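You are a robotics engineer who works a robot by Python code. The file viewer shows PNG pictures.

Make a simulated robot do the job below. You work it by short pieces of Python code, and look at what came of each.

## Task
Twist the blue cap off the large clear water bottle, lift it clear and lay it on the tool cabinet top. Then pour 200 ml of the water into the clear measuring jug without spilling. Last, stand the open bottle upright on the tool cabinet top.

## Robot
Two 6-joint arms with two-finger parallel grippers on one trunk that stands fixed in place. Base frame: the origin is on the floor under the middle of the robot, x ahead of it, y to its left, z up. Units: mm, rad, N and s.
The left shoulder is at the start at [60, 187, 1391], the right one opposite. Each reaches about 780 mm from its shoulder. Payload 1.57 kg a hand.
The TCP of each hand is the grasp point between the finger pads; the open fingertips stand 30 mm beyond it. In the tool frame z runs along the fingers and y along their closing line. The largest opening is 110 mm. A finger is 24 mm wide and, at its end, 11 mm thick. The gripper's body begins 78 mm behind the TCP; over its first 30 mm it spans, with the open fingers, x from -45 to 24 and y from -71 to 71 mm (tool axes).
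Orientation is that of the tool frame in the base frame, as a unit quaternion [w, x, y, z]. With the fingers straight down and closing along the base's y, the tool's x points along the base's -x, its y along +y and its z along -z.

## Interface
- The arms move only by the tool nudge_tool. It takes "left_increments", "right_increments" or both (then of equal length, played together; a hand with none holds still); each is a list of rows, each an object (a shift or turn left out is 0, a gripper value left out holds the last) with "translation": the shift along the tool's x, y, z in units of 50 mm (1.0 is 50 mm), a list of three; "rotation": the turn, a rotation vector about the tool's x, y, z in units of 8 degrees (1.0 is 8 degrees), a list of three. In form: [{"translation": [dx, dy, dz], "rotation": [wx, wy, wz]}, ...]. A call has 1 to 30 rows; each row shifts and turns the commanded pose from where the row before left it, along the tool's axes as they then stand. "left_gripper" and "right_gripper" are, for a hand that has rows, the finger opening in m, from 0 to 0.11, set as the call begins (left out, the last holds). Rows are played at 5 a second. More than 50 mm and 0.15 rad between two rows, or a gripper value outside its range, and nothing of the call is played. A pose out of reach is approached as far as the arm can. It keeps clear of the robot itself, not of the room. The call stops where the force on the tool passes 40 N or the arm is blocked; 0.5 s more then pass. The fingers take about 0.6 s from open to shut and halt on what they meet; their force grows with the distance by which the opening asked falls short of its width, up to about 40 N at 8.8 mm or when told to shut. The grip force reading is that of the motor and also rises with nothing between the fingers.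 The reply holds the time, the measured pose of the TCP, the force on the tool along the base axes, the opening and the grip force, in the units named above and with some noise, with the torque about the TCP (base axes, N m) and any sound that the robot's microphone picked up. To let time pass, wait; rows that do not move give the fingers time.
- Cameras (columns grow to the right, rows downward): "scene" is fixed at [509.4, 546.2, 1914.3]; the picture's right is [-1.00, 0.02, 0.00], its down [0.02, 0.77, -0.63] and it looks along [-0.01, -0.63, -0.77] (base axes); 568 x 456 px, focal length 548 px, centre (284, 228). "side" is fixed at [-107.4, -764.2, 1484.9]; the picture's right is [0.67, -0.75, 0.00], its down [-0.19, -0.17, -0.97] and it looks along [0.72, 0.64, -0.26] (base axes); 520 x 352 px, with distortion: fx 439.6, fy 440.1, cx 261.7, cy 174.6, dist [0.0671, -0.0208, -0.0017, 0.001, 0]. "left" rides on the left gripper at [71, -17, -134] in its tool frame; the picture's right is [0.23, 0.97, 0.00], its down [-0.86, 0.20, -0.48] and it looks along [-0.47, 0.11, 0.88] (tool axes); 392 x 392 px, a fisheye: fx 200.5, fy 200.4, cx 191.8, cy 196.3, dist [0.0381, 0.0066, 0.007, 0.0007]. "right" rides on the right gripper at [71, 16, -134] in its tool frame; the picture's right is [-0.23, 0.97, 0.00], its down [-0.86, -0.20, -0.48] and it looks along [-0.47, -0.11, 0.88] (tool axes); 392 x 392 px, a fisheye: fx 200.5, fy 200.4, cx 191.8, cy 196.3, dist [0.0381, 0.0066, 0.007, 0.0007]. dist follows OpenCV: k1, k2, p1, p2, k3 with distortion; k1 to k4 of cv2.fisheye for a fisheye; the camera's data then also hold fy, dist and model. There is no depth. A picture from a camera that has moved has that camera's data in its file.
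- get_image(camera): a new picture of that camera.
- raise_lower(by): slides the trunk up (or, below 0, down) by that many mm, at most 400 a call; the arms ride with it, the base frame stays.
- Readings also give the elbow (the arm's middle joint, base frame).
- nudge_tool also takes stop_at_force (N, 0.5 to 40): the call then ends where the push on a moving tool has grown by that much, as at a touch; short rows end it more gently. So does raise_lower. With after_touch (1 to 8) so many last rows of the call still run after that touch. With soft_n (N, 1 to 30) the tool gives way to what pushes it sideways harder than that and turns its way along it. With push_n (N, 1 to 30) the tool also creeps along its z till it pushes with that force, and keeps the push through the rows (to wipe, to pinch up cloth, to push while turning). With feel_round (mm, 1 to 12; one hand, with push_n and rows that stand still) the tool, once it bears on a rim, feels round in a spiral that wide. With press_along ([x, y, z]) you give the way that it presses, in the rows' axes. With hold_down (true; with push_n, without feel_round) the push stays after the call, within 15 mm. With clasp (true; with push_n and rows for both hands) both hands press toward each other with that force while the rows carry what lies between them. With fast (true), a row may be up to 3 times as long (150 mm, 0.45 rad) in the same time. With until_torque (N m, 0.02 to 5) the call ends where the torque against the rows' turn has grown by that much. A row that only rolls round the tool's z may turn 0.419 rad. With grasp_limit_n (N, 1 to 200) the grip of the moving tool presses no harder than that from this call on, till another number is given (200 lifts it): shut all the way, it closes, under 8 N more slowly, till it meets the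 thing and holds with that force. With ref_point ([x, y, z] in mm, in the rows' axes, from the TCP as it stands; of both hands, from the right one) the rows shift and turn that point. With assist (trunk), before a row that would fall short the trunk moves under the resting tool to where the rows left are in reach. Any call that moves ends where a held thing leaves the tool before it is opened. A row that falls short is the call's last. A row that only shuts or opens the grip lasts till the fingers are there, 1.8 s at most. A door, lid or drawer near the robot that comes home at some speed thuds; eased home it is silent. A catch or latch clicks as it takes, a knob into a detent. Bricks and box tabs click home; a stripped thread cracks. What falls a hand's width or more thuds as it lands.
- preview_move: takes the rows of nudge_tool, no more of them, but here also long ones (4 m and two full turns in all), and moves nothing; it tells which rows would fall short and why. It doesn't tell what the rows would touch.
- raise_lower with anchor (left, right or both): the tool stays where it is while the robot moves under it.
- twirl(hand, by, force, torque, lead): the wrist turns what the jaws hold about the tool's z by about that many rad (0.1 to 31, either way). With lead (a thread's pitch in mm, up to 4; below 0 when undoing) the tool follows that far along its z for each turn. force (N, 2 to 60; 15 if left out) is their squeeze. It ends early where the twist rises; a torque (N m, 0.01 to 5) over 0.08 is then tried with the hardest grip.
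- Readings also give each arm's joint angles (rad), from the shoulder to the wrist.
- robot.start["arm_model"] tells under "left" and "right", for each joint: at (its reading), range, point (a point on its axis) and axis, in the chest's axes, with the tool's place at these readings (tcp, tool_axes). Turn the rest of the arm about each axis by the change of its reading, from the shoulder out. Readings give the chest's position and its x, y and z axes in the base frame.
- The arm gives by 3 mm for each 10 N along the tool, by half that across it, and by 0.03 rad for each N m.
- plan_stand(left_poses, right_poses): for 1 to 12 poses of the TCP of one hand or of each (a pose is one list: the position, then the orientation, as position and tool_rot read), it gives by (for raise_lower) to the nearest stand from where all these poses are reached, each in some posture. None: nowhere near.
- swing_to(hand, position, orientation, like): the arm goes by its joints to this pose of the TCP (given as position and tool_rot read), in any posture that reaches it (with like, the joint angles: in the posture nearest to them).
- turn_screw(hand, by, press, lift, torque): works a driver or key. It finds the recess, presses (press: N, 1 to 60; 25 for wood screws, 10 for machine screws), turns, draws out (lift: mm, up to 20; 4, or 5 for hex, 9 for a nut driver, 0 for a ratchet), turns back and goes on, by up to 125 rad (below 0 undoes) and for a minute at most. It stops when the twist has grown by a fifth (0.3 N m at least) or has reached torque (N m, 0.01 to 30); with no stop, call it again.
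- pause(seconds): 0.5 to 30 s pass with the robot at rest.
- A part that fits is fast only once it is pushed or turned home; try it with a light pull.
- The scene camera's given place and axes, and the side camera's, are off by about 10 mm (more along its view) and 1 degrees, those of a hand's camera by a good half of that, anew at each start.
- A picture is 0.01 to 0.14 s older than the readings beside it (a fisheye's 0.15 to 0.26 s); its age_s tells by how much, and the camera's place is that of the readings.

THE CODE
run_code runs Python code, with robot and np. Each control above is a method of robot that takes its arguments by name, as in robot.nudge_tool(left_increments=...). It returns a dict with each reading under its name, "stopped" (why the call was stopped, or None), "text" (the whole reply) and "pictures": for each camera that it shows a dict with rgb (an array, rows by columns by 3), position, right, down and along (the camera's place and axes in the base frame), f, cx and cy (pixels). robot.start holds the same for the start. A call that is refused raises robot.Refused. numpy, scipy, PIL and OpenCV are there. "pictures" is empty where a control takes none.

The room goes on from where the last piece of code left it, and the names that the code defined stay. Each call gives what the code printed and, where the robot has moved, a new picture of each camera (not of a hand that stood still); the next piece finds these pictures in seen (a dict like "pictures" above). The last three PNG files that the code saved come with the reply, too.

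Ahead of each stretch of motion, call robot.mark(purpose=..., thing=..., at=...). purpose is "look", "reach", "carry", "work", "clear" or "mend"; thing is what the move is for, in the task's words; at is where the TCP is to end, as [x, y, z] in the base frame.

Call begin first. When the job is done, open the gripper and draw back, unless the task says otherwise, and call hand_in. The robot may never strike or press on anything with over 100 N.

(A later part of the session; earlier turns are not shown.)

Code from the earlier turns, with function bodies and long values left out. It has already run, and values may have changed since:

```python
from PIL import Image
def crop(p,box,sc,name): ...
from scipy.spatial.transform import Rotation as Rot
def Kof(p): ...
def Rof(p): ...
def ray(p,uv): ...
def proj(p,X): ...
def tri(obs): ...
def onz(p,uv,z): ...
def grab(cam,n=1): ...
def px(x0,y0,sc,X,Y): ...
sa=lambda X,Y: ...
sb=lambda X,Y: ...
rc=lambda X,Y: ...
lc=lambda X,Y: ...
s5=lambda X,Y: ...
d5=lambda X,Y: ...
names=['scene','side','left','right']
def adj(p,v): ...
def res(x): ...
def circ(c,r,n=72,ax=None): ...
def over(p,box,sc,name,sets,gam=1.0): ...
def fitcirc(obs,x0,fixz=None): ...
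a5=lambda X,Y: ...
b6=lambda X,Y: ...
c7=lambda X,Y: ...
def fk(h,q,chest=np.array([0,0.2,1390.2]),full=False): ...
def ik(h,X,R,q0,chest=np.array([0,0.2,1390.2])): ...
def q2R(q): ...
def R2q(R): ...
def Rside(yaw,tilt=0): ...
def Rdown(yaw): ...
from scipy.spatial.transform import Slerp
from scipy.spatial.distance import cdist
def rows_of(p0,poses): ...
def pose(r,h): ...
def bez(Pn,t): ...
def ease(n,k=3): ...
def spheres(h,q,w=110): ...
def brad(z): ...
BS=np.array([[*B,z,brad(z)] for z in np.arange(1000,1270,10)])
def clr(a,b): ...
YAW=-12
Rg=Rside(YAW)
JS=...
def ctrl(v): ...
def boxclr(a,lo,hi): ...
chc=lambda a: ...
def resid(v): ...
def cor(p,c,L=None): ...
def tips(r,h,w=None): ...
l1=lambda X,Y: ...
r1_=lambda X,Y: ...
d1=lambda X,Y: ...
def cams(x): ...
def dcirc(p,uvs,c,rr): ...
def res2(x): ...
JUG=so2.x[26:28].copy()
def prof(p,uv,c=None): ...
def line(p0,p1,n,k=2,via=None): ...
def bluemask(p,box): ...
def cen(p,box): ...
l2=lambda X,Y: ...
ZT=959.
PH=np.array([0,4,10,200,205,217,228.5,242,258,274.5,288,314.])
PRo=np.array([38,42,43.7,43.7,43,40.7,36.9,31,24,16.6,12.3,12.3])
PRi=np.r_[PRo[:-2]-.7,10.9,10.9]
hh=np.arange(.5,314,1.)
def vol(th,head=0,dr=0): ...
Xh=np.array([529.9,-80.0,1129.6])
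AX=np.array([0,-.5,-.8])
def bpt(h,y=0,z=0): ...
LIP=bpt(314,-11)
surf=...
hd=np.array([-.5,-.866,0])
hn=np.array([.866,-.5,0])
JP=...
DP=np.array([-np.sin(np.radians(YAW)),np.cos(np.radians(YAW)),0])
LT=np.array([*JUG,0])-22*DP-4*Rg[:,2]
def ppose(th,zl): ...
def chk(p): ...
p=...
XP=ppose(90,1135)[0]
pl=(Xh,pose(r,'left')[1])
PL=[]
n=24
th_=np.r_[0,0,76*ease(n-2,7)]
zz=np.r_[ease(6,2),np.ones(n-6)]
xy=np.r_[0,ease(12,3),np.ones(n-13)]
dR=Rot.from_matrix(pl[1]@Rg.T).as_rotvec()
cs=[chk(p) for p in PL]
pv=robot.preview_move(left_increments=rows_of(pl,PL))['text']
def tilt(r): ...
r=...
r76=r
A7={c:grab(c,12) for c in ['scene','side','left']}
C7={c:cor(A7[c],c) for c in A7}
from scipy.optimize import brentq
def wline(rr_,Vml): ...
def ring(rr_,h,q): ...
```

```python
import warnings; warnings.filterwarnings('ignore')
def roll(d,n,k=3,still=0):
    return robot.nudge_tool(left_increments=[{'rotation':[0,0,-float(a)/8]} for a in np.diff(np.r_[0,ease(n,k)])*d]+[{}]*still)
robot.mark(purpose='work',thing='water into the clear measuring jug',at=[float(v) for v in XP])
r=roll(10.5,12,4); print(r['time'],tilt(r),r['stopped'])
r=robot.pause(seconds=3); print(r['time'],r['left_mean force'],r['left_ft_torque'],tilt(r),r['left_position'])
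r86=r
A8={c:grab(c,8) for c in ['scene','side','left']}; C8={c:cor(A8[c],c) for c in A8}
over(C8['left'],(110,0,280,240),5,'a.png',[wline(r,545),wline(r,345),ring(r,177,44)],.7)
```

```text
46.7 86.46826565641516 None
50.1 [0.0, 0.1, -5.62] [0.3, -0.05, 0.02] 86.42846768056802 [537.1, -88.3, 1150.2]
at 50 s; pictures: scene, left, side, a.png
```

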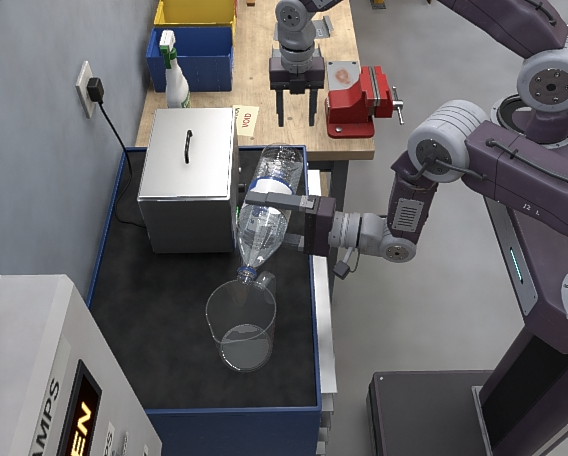

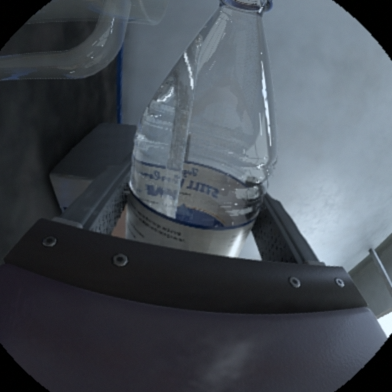

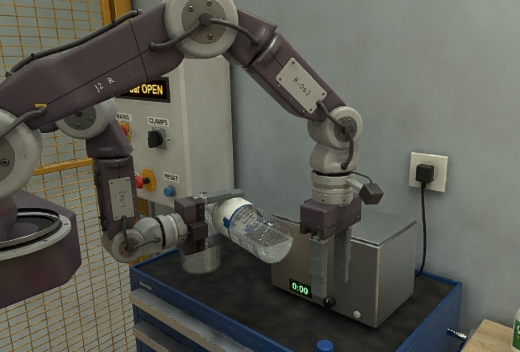

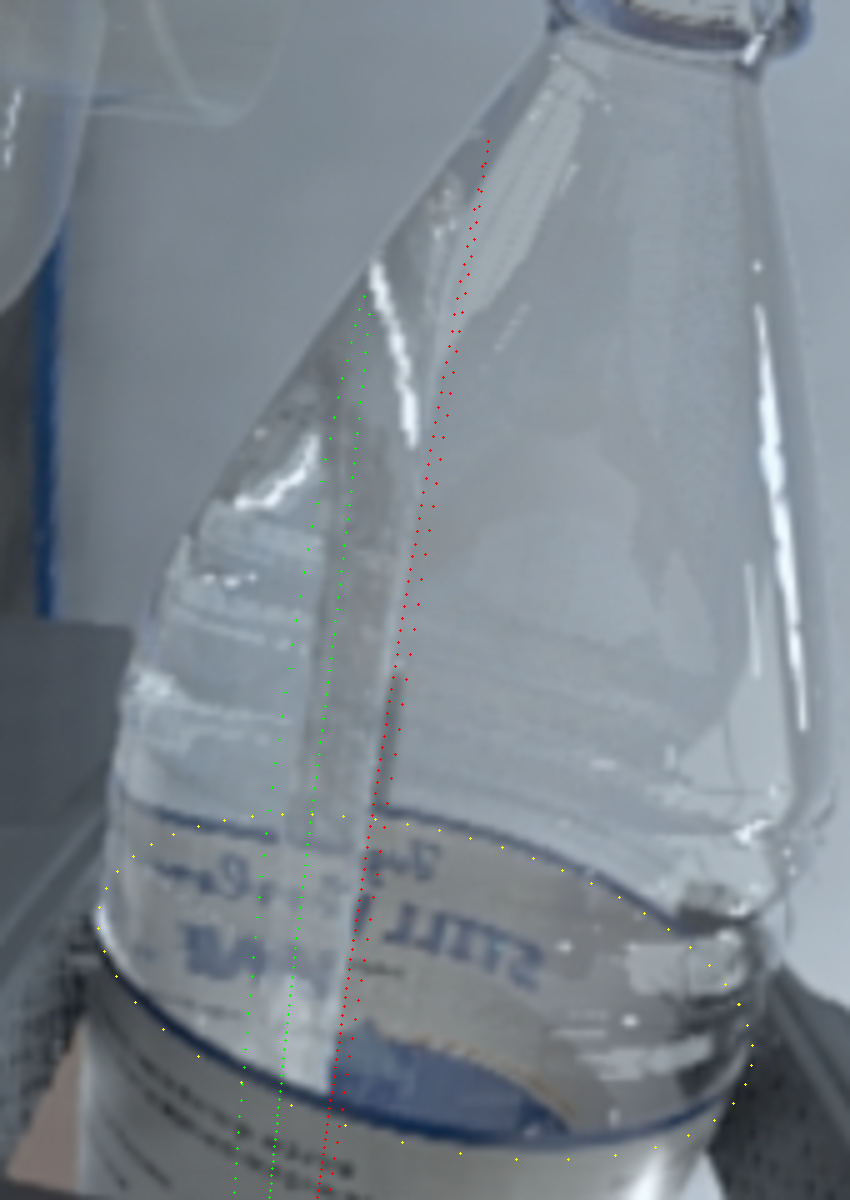

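```python
WB=5.63; log=[]
def watch(n,dt=1.,lim=190):
    global r
    for i in range(n):
        r=robot.pause(seconds=dt); ml=(WB+r['left_mean force'][2])/9.81*1000
        log.append((r['time'],tilt(r),ml)); print(r['time'],round(tilt(r),2),'poured',round(ml),r['left_ft_torque'],[l for l in r['text'].split('\n') if 'sound' in l or 'hear' in l])
        if ml>lim: return True
    return False
robot.mark(purpose='work',thing='water into the clear measuring jug',at=[float(v) for v in XP])
r=roll(4.4,9,3); print(r['time'],tilt(r),r['stopped']); Pm=r['pictures']
if watch(3): r=roll(-4.4,3,1)
crop(Pm['scene'],(195,240,300,380),7,'b.png')
p=cor(grab('left'),'left'); over(p,(110,0,280,240),5,'a.png',[wline(r,545),wline(r,345),wline(r,445)],.7)
crop(grab('side'),(165,230,240,285),12,'c.png')
```

```text
52.2 90.998708333006 None
53.6 91.0 poured 15 [0.2, -0.1, 0.05] []
55.0 91.0 poured 17 [0.22, -0.04, 0.05] []
56.5 91.0 poured 48 [0.21, -0.02, 0.01] []
Traceback (most recent call last):
  File "code30", line 13, in <module>
    crop(Pm['scene'],(195,240,300,380),7,'b.png')
         ~~^^^^^^^^^
KeyError: 'scene'
at 57 s; pictures: scene, left, side
```

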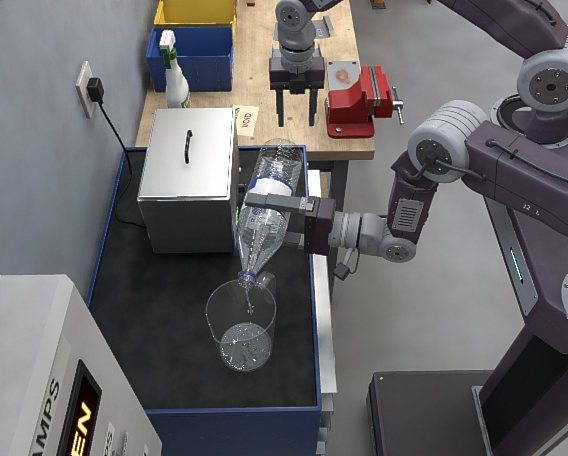

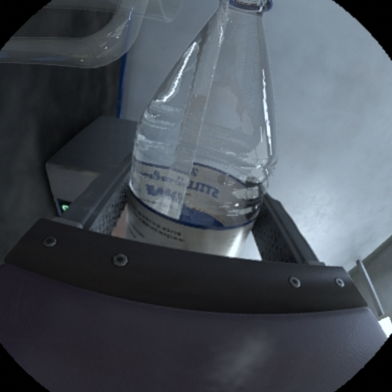

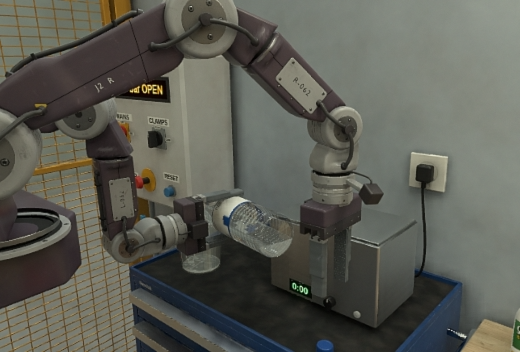

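```python
from scipy.ndimage import map_coordinates
def farline(rr_,Vml,p):
    w=wline(rr_,Vml)[0::2]; return proj(p,w)
def edge_u(p,rows=(211,212,213,214,215),lo=150,hi=198):
    a=p['rgb'].astype(float)[...,0]; us=[]
    for v in rows:
        g=-np.diff(a[v,lo:hi]); k=int(np.argmax(g[2:-2]))+2; w=np.clip(g[k-2:k+3],0,None); us.append(lo+.5+(w*np.arange(k-2,k+3)).sum()/w.sum())
    return np.array(us)
def Vcam(rr_,p,rows=(211,212,213,214,215),**k):
    us=edge_u(p,rows,**k); u=np.median(us); v=np.mean(rows)
    def f(Vml):
        q=farline(rr_,Vml,p); i=np.argsort(q[:,1]); return np.interp(v,q[i,1],q[i,0])-u
    return round(brentq(f,200,800),1),us.round(1)
print(Vcam(r76,C7['left']),Vcam(r86,C8['left']))
p=cor(seen['left'],'left'); print(Vcam(r,p))
p=cor(grab('left'),'left'); print(Vcam(r,p))
over(p,(110,0,280,240),5,'a.png',[wline(r,545),wline(r,345),wline(r,445)],.7)
crop(seen['scene'],(195,240,300,380),7,'b.png')
```

```text
(554.3, array([174. , 174.1, 174.2, 174.4, 174.5])) (518.4, array([175.8, 175.3, 175.1, 175.2, 175.2]))
(643.4, array([180.4, 180.2, 180.1, 179.8, 179.4]))
(607.0, array([178.9, 178.8, 178.4, 178.1, 177.7]))
at 60 s; pictures: a.png, b.png
```

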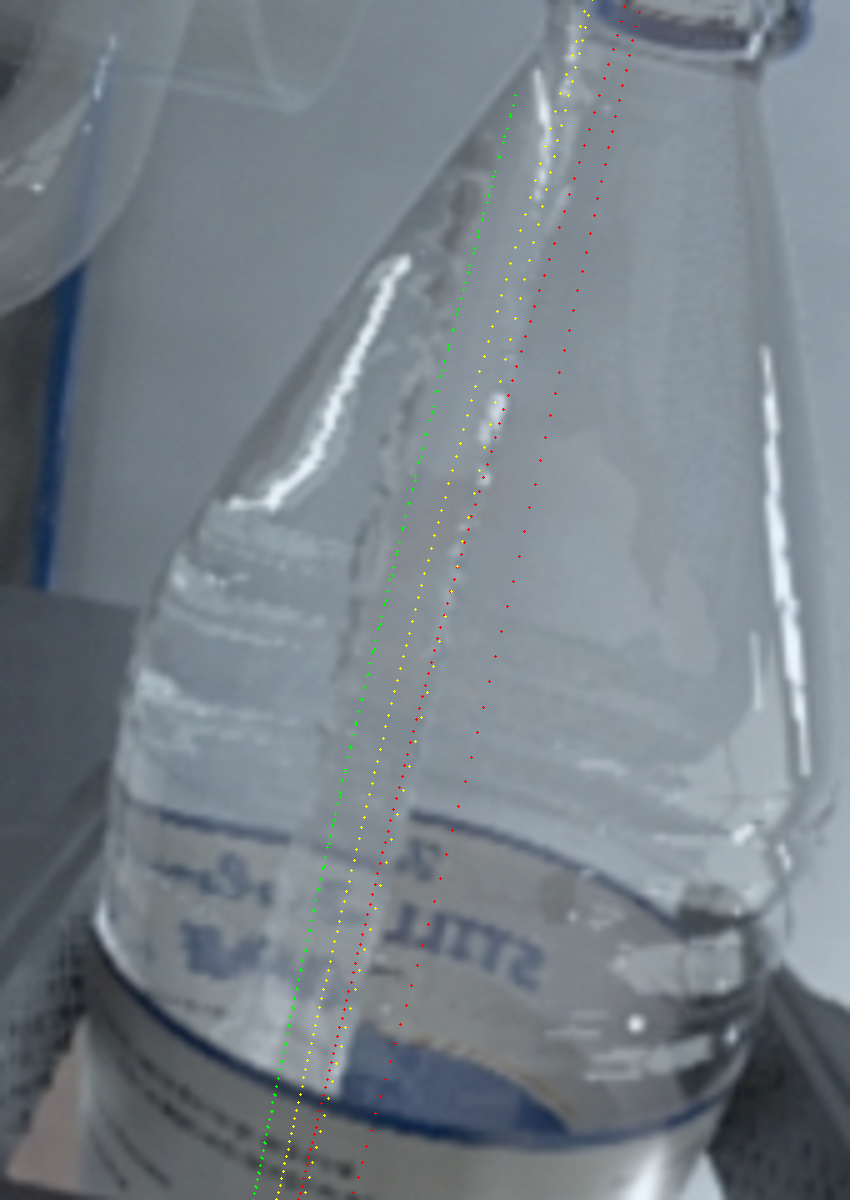

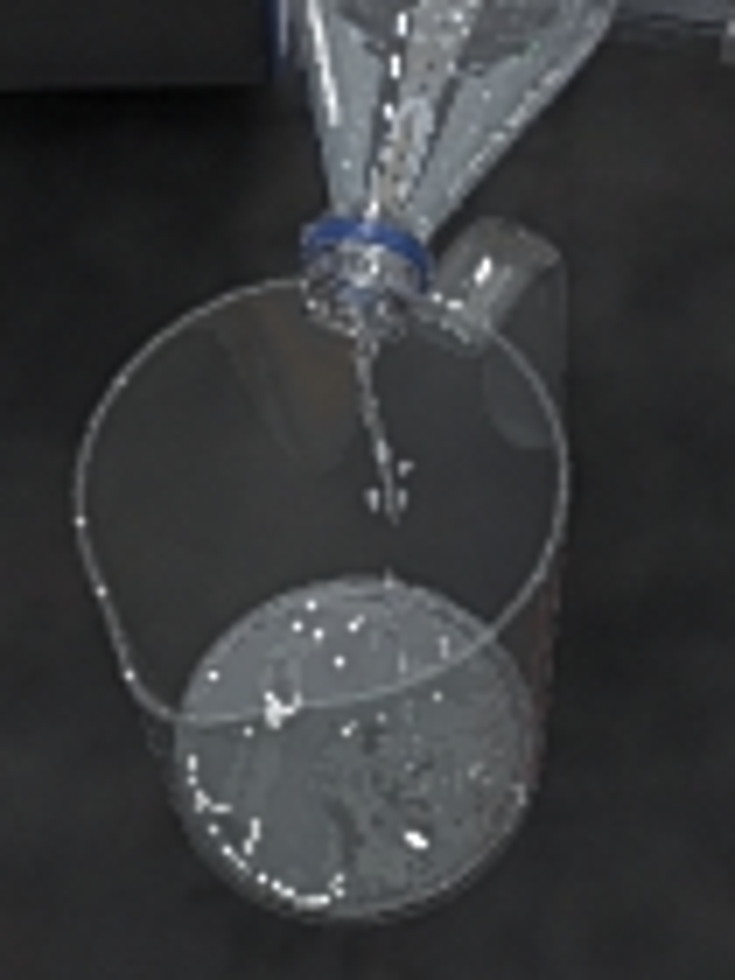

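```python
rng=np.random.default_rng(0); NP=4000
pk=np.exp(rng.normal(np.log(9),.6,NP)); pth=rng.normal(0,.8,NP); pe=rng.uniform(1.4,2.1,NP); pb=rng.normal(0,7,NP)
TH=[(50.4,86.4),(52.1,91.0)]; tg=[50.4]; HG=[np.zeros(NP)]
def flow(out,th): return pk*(np.maximum(0,(545-out-(468-66*(th+pth-90)))/22)/6)**pe
def upto(t):
    a=np.array(TH)
    while tg[-1]<t: HG.append(HG[-1]+.1*flow(HG[-1],np.interp(tg[-1]+.05,a[:,0],a[:,1]))); tg.append(tg[-1]+.1)
OBS=[(t,1.,m) for t,_,m in log]
def est(t):
    upto(t); ll=np.zeros(NP)
    for te,dt,m in OBS: ll-=.5*((HG[int(round((te-dt/2-50.4)*10))]+pb-m)/(16/np.sqrt(dt)))**2
    w=np.exp(ll-ll.max()); w/=w.sum(); m=w@HG[-1]
    return m,np.sqrt(w@(HG[-1]-m)**2),w@flow(HG[-1],TH[-1][1])
def weigh(dt):
    global r
    r=robot.pause(seconds=dt); m=(WB+r['left_mean force'][2])/9.81*1000; OBS.append((r['time'],dt,m)); TH.append((r['time'],tilt(r))); e=est(r['time'])
    print(r['time'],round(tilt(r),2),'read',round(m),'est',np.round(e,1)); return e
def rollT(d,n,k):
    global r
    r=roll(d,n,k); TH.append((max(TH[-1][0]+.01,r['time']-.2*n-.1),TH[-1][1])); TH.append((r['time']-.05,tilt(r))); print('roll',r['time'],tilt(r),r['stopped'])
robot.mark(purpose='work',thing='water into the clear measuring jug',at=[float(v) for v in XP])
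try:
    rollT(1.9,6,2)
    m,sd,q=weigh(1.)
    for i in range(22):
        left=(198-m)/max(q,.5)-.85
        if left<.5: break
        m,sd,q=weigh(round(float(np.clip(left-.4,.5,1.5)),1))
finally:
    rollT(76-tilt(r),8,2)
print(est(r['time']))
weigh(5.)
```

```text
roll 62.3 92.80803757487988 None
63.8 92.81 read 111 est [112.6  15.3  14.4]
65.7 92.81 read 106 est [123.8  12.7  10.4]
67.6 92.81 read 145 est [146.6  10.9   8.2]
69.5 92.81 read 138 est [155.   10.2   6.6]
71.5 92.81 read 168 est [168.4   9.7   5.5]
73.4 92.81 read 179 est [179.1   9.5   4.6]
75.3 92.81 read 161 est [181.4   9.1   3.7]
77.3 92.81 read 160 est [181.4   8.9   2.7]
79.2 92.81 read 185 est [185.9   8.8   2.3]
81.2 92.81 read 201 est [192.8   8.8   2.1]
82.8 92.81 read 169 est [190.7   8.5   1.6]
84.7 92.81 read 214 est [198.    8.4   1.6]
roll 87.0 75.86060142765389 None
(np.float64(198.87276118352042), np.float64(8.569946613706886), np.float64(0.0))
92.0 75.99 read 190 est [194.   7.   0.]
at 92 s; pictures: scene, left, side
```

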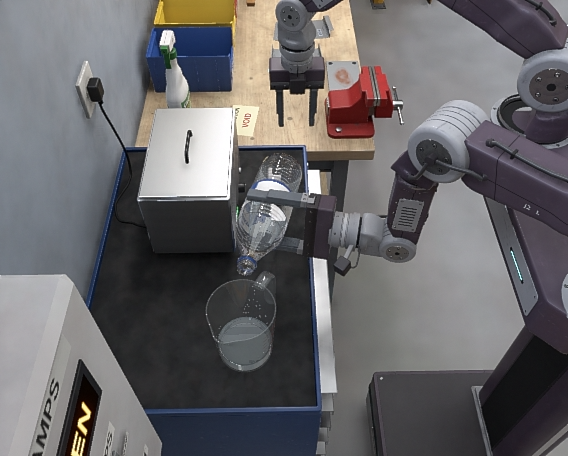

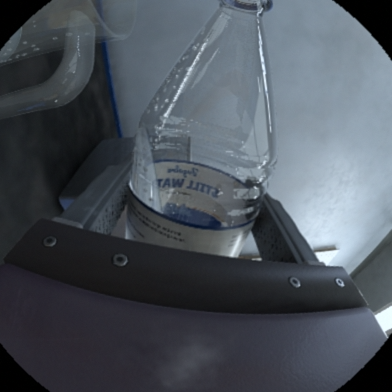

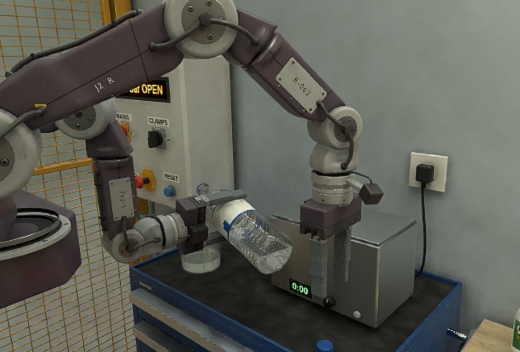

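```python
r76b=r
A9={c:grab(c,12) for c in ['scene','side','left']}; C9={c:cor(A9[c],c) for c in A9}
over(C9['left'],(120,100,200,230),9,'a.png',[wline(r,554),wline(r,354)],.7)
jr=lambda z: 48.3+(z-961)*(58.3-48.3)/144
sets=[circ((*JUG,z),jr(z),60) for z in(961,987.5)]
over(C9['side'],(170,235,235,285),14,'c1.png',sets,.8); over(C7['side'],(170,235,235,285),14,'c0.png',sets,.8)
over(C9['scene'],(205,305,285,380),9,'b1.png',sets,.8); over(C7['scene'],(205,305,285,380),9,'b0.png',sets,.8)
def cat(fs,name,ax=1): Image.fromarray(np.concatenate([np.array(Image.open(f)) for f in fs],ax)).save(name)
over(C7['left'],(120,100,200,230),9,'a0.png',[wline(r76,554),wline(r76,354)],.7)
cat(['a0.png','a.png'],'aa.png');cat(['b0.png','b1.png'],'b.png');cat(['c0.png','c1.png'],'c.png',0)
```

```text
at 92 s; pictures: aa.png, b.png, c.png
```

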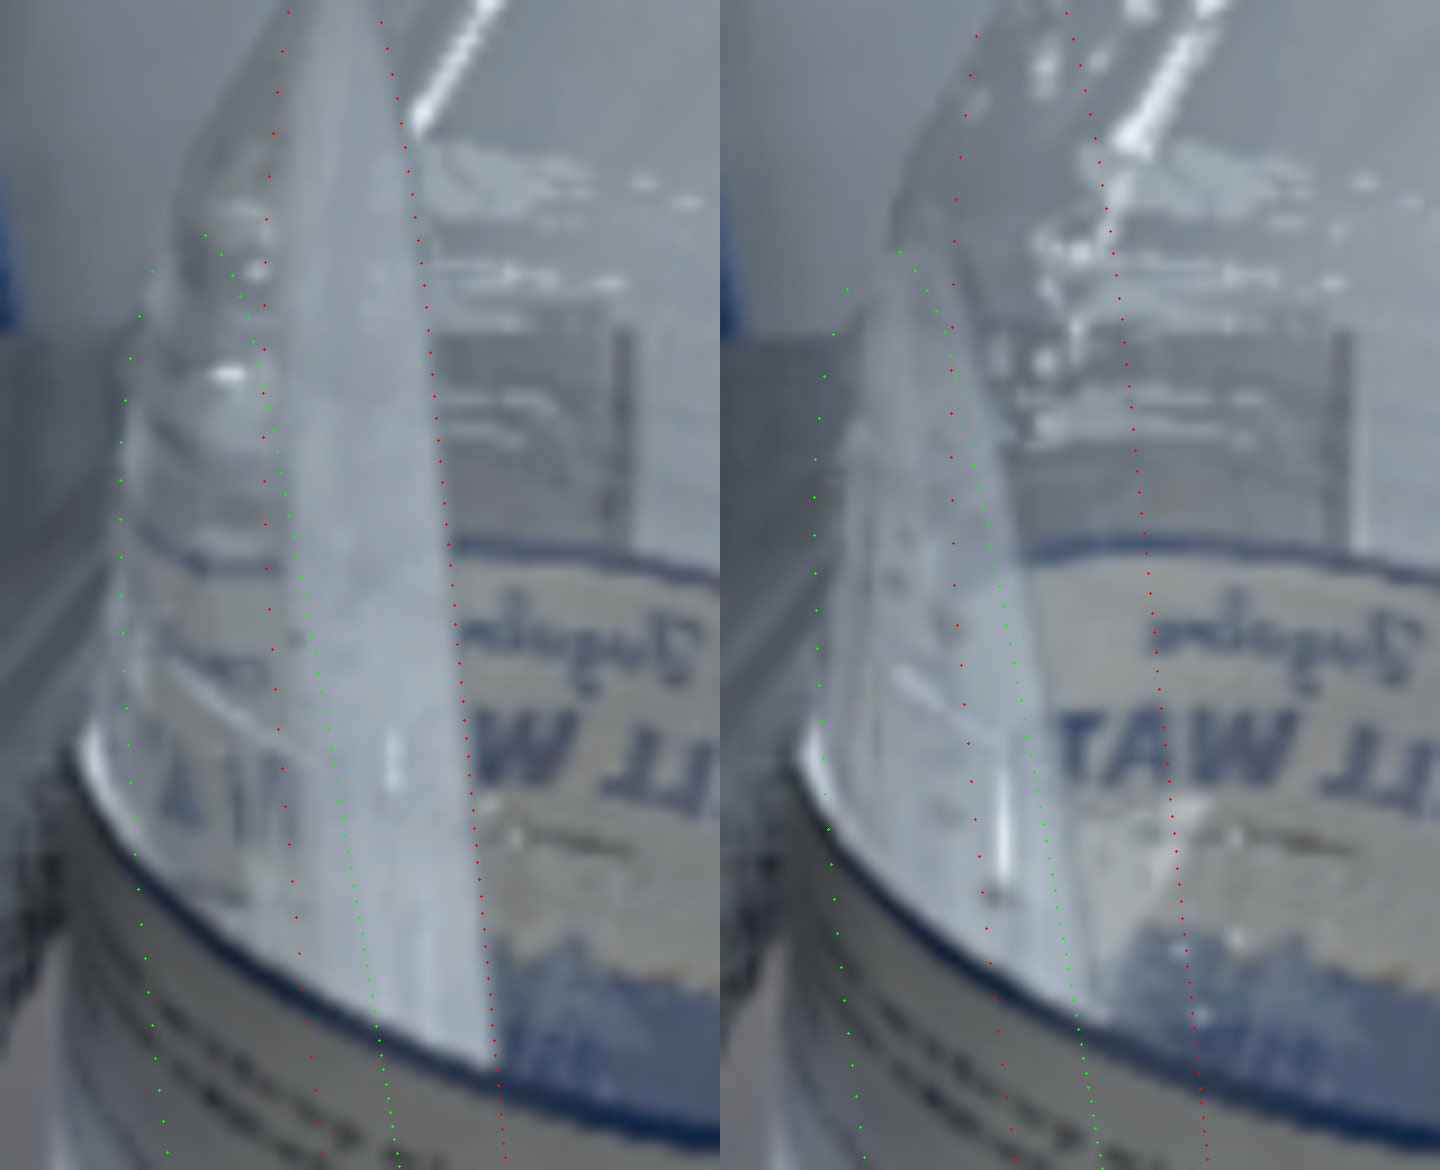

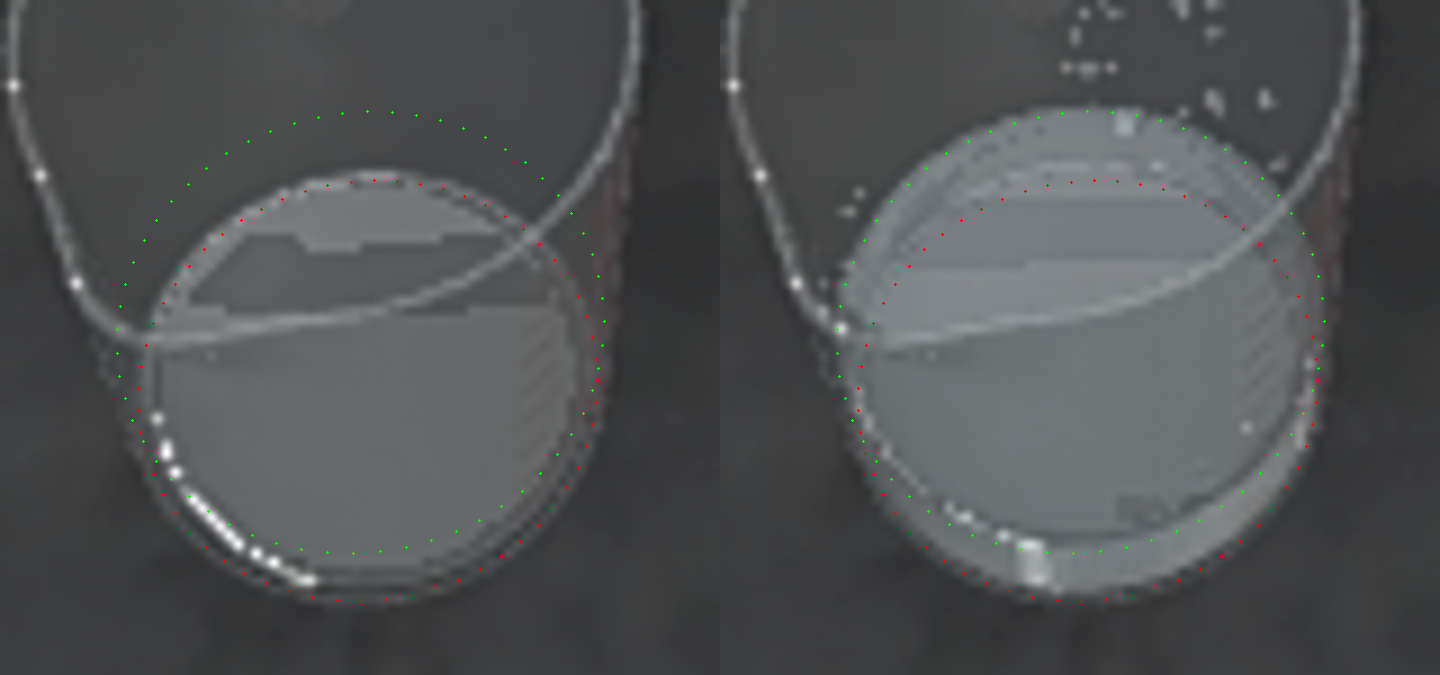

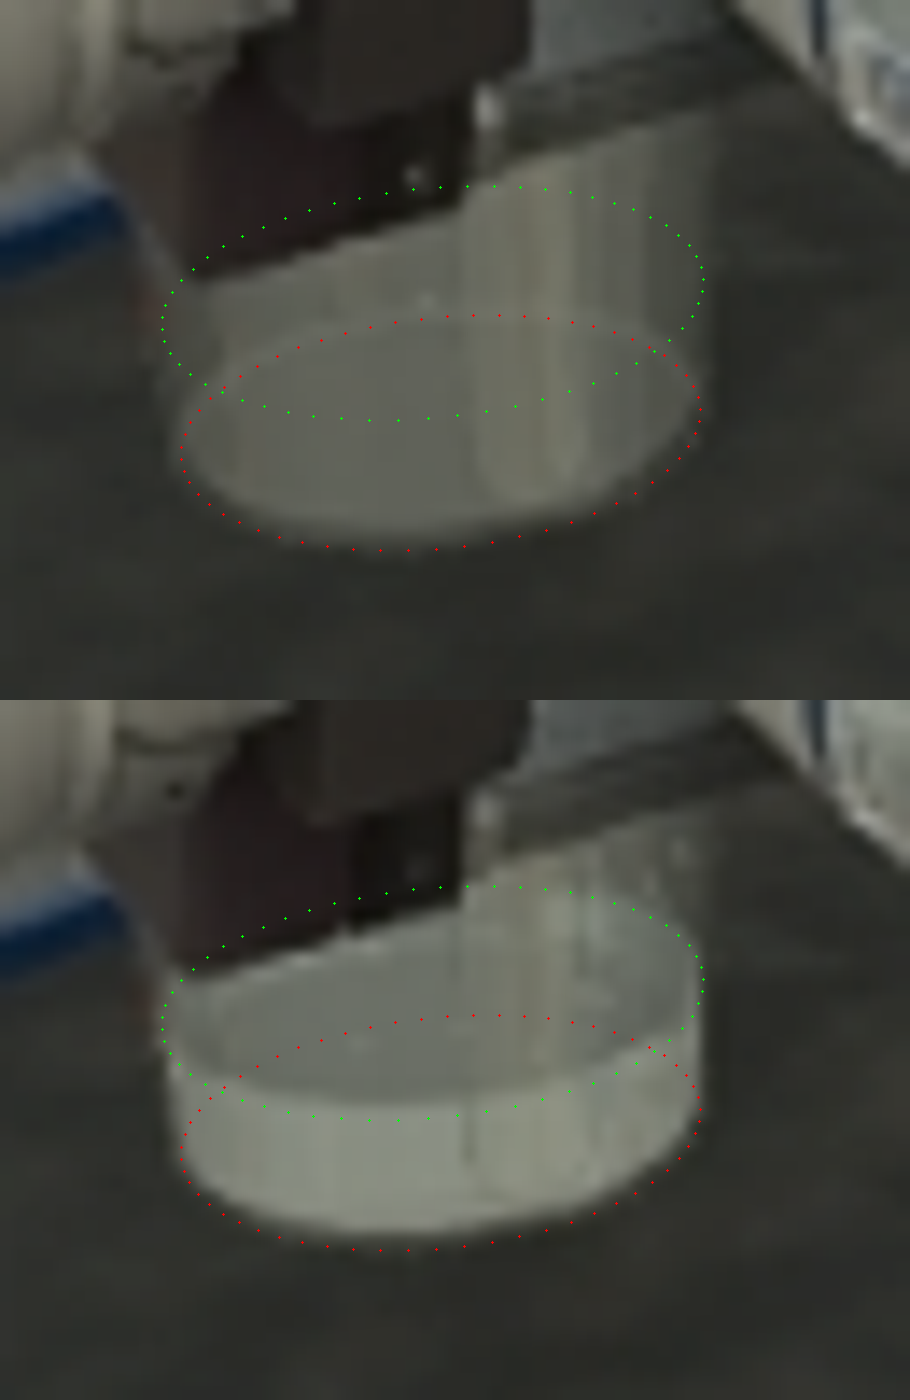

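```python
pl=pose(r,'left'); Rup=q2R([0.072,0.703,-0.075,0.704]); XD=np.array([529.,-88,1135.5])
n=20; sl=Slerp([0,1],Rot.from_matrix([pl[1],Rup])); u=np.r_[ease(17,4),1,1,1]; zz=np.r_[np.zeros(14),ease(6,3)]
PL=[(pl[0]+(XD-pl[0])*[u[i],u[i],zz[i]],sl(min(1,u[i])).as_matrix()) for i in range(n)]
cs=[chk(p) for p in PL]; print(cs[::2])
assert min(c['jug'] for c in cs)>=15 and min(c['table'] for c in cs)>=4
pv=robot.preview_move(left_increments=rows_of(pl,PL))['text']; print(pv); assert pv.startswith('every row')
robot.mark(purpose='carry',thing='open bottle',at=[529.,-88.,1129.5])
r=robot.nudge_tool(left_increments=rows_of(pl,PL)); print(r['time'],r['left_position'],r['left_tool_rot'],r['left_force'],r['stopped'])
if not r['stopped'] and r['left_force'][2]<-2:
    r=robot.nudge_tool(left_increments=[{'translation':[-d/50,0,0]} for d in(2.5,2,1.5,1.5,1.5,1.5,1.5)],stop_at_force=3.5)
print(r['text'])
```

```text
[{'jug': 29, 'table': 105, 'box': 33}, {'jug': 33, 'table': 88, 'box': 34}, {'jug': 37, 'table': 64, 'box': 35}, {'jug': 41, 'table': 44, 'box': 37}, {'jug': 41, 'table': 28, 'box': 38}, {'jug': 38, 'table': 18, 'box': 39}, {'jug': 33, 'table': 15, 'box': 41}, {'jug': 26, 'table': 16, 'box': 47}, {'jug': 22, 'table': 12, 'box': 52}, {'jug': 22, 'table': 7, 'box': 52}]
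every row is in reach
96.4 [529.3, -88.8, 1136.6] [0.07, 0.704, -0.075, 0.703] [0.5, -0.2, -3.8] None
time: 98.1
left_position: [529.0, -88.0, 1130.7]
left_tool_rot: [0.07, 0.703, -0.074, 0.703]
left_force: [1.5, -0.7, -4.3]
left_ft_torque: [0.0, -0.02, -0.04]
left_grip_width: 85.4
left_finger_force: 28.0
left_joint angles: [-0.777, 1.484, 0.0, 1.66, -2.569, 1.574, -0.003]
left_elbow: [264.9, -13.5, 1381.1]
right_position: [470.0, -395.7, 1141.3]
right_tool_rot: [0.0, 0.71, -0.705, -0.003]
right_force: [0.1, -0.5, 0.4]
right_ft_torque: [0.01, -0.03, 0.0]
right_grip_width: 55.7
right_finger_force: 0.0
right_joint angles: [0.468, 0.941, 0.0, 1.381, -0.003, 0.824, -2.042]
right_elbow: [284.3, -298.8, 1532.4]
left joints allow a turn about the tool's z of: [2.967, -2.967]
trunk travel left (down, up): [-919.0, 71.0]
chest position: [3.6, -1.0, 1389.8]
chest axes: [[1.0, 0.0, -0.0021], [0.0, 1.0, 0.0016], [0.0021, -0.0016, 1.0]]
stopped in row 6 (left hand): the force on the tool changed by as much as was asked; the commanded pose now lies on the row's line, as far along as the tool got
at 98 s; pictures: scene, left, side
```

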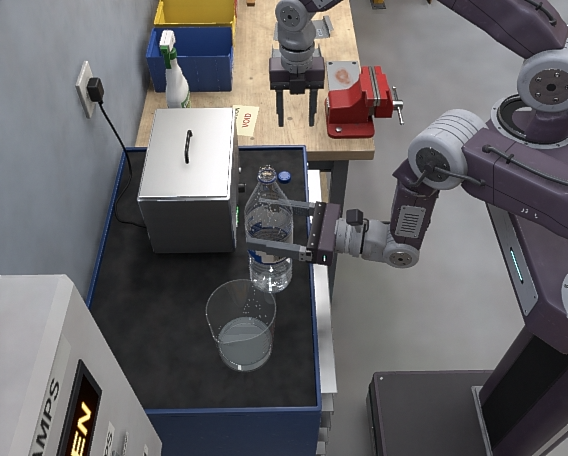

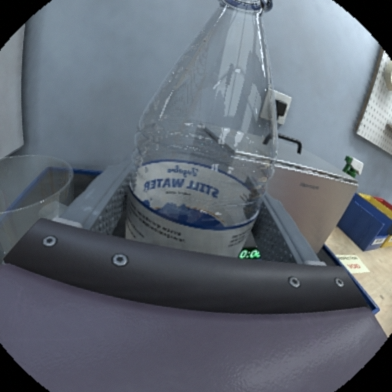

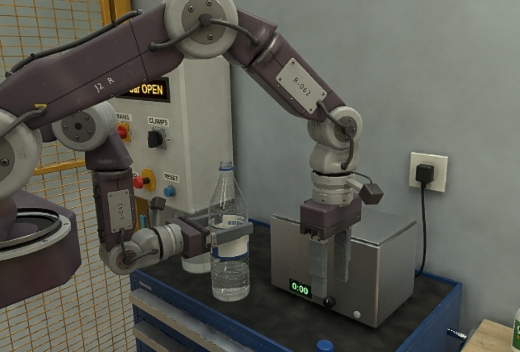

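```python
robot.mark(purpose='carry',thing='open bottle',at=[529.,-88.,1129.4])
r=robot.nudge_tool(left_increments=[{'translation':[-1.4/50,0,0]},{},{}])
print(r['time'],r['left_position'],r['left_mean force'],r['stopped'])
assert r['left_mean force'][2]>-2.5
pl=pose(r,'left'); B2=np.array([528.3,-87.5]); BS2=BS.copy(); BS2[:,:2]=B2
XE=pl[0]-Rg[:,2]*108+[0,0,125]; RE=Rg@Rot.from_rotvec([0,-np.radians(32),0]).as_matrix()
mv=line(pl,(XE,RE),11,3,via=[pl[0]-Rg[:,2]*62+[0,0,35]])
ql=np.array(r['left_joint angles']); SRr=spheres('right',np.array(r['right_joint angles']),56); ok=True
for p in mv:
    ql,e=ik('left',*p,ql); a=spheres('left',ql); print(p[0].round(0),ql.round(2),round(e,1),round(clr(a,BS2)),round(clr(a,JS)),round(chc(a)),round(clr(a,SRr))); ok&=e<1 and chc(a)>25
rows=rows_of(pl,[pl,pl,pl]+mv)
pv=robot.preview_move(left_increments=rows)['text']; print(pv); assert ok and pv.startswith('every row')
robot.mark(purpose='clear',thing='open bottle',at=[float(v) for v in XE])
r=robot.nudge_tool(left_increments=rows,left_gripper=0.11); print(r['text'])
AF={c:grab(c,8) for c in names}; CF={c:cor(AF[c],c) for c in AF}
over(CF['scene'],(170,150,330,400),4,'a.png',[circ((*JUG,1105),59)],.8)
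over(CF['side'],(160,150,290,315),6,'b.png',[circ((*B2,z),43) for z in(1021,1055)],.8)
```

```text
98.8 [529.2, -88.2, 1130.6] [0.36, -0.16, -0.76] None
[ 525.  -87. 1133.] [-0.78  1.46  0.    1.69 -2.56  1.55 -0.  ] 0.0 5 29 84 142
[ 516.  -85. 1139.] [-0.8   1.4   0.    1.77 -2.55  1.53  0.01] 0.0 5 33 75 135
[ 503.  -83. 1149.] [-0.82  1.31  0.    1.89 -2.53  1.49  0.03] 0.0 5 41 64 127
[ 491.  -80. 1160.] [-0.84  1.22  0.    2.   -2.52  1.44  0.04] 0.0 8 50 54 120
[ 478.  -77. 1173.] [-0.86  1.12  0.    2.09 -2.5   1.38  0.04] 0.0 13 62 45 115
[ 467.  -75. 1186.] [-0.87  1.01  0.    2.18 -2.48  1.3   0.03] 0.0 20 77 37 111
[ 455.  -72. 1202.] [-0.89  0.9   0.    2.25 -2.46  1.2   0.01] 0.0 31 94 31 113
[ 444.  -70. 1218.] [-0.9   0.78  0.    2.31 -2.43  1.1  -0.04] 0.0 44 111 32 121
[ 434.  -68. 1236.] [-0.91  0.66  0.    2.35 -2.39  0.97 -0.11] 0.0 58 130 45 122
[ 427.  -66. 1249.] [-0.91  0.57  0.    2.36 -2.34  0.88 -0.17] 0.0 68 143 60 121
[ 424.  -66. 1256.] [-0.91  0.53  0.    2.37 -2.31  0.84 -0.21] 0.0 73 149 68 121
every row is in reach
time: 103.1
left_position: [423.1, -64.4, 1252.4]
left_tool_rot: [0.051, 0.869, -0.093, 0.484]
left_force: [0.5, 0.8, 0.3]
left_ft_torque: [0.01, -0.01, 0.01]
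left_grip_width: 110.1
left_finger_force: 0.0
left_joint angles: [-0.911, 0.534, 0.0, 2.389, -2.334, 0.855, -0.185]
left_elbow: [166.1, 48.6, 1620.8]
right_position: [469.5, -395.6, 1141.6]
right_tool_rot: [0.0, 0.71, -0.705, -0.003]
right_force: [-0.8, 0.3, 0.5]
right_ft_torque: [0.04, -0.03, 0.0]
right_grip_width: 55.7
right_finger_force: 0.1
right_joint angles: [0.468, 0.944, 0.0, 1.375, -0.003, 0.826, -2.042]
right_elbow: [284.3, -298.8, 1532.4]
left joints allow a turn about the tool's z of: [2.793, -3.142]
trunk travel left (down, up): [-919.0, 71.0]
chest position: [2.9, -2.0, 1391.4]
chest axes: [[1.0, 0.0, -0.0011], [0.0, 1.0, 0.0014], [0.0011, -0.0014, 1.0]]
at 103 s; pictures: scene, left, side, a.png, b.png
```

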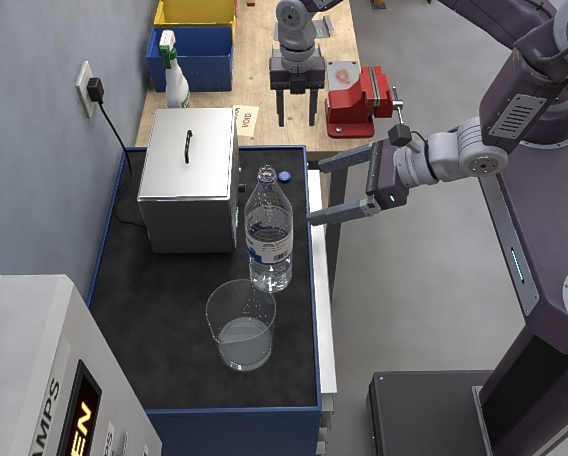

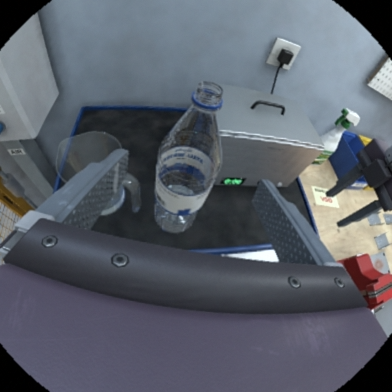

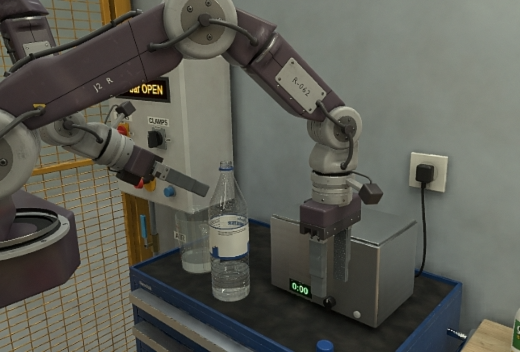

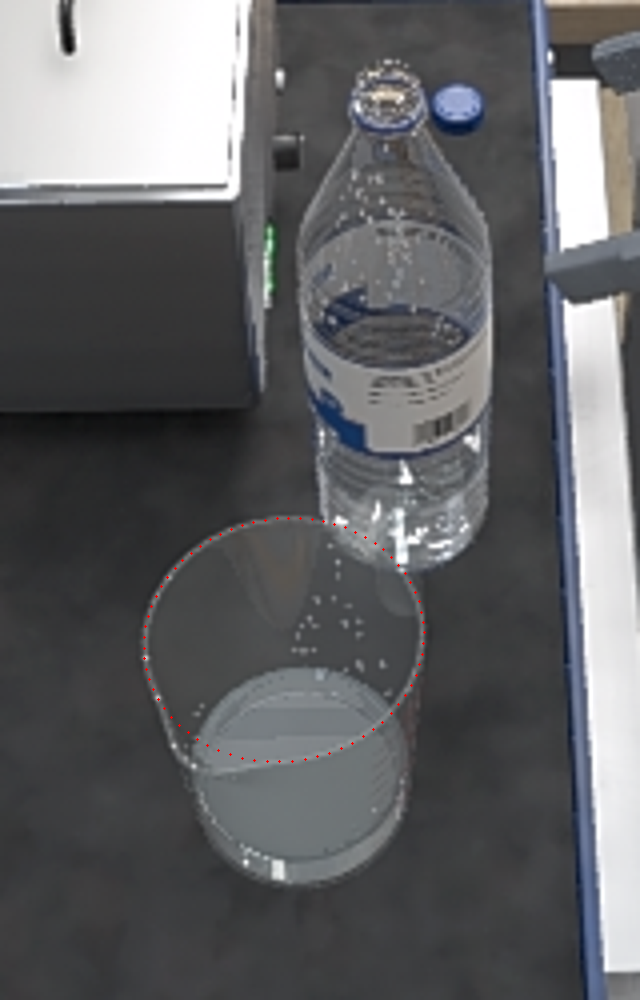

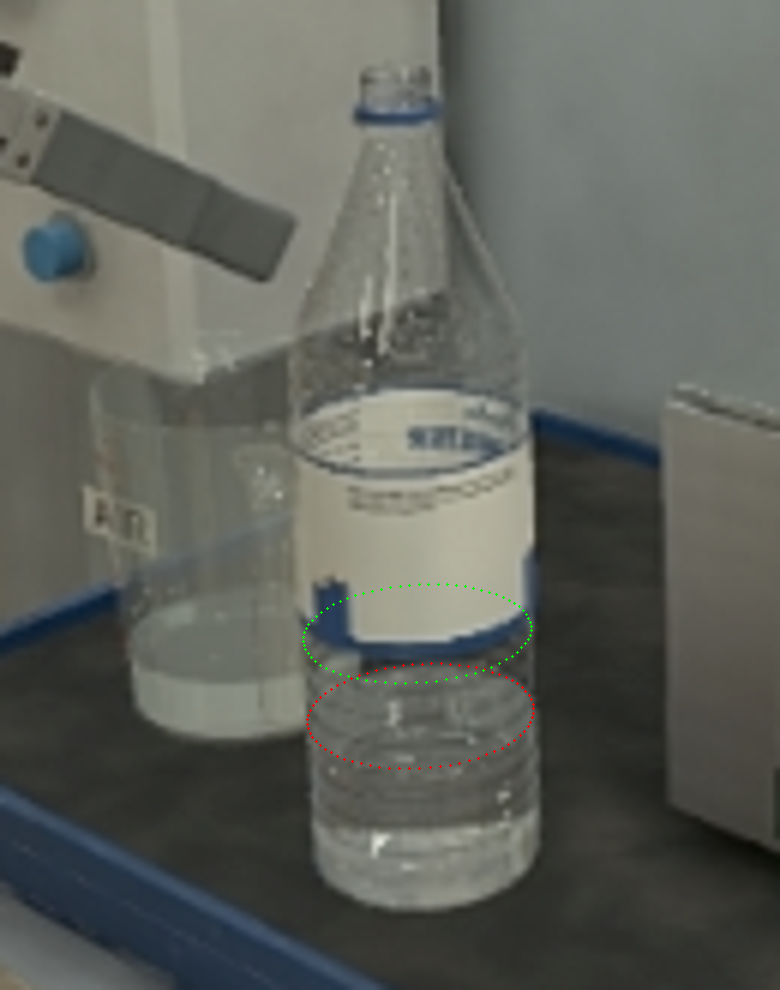

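Request:
hand_in()

```text
Handed in.
```

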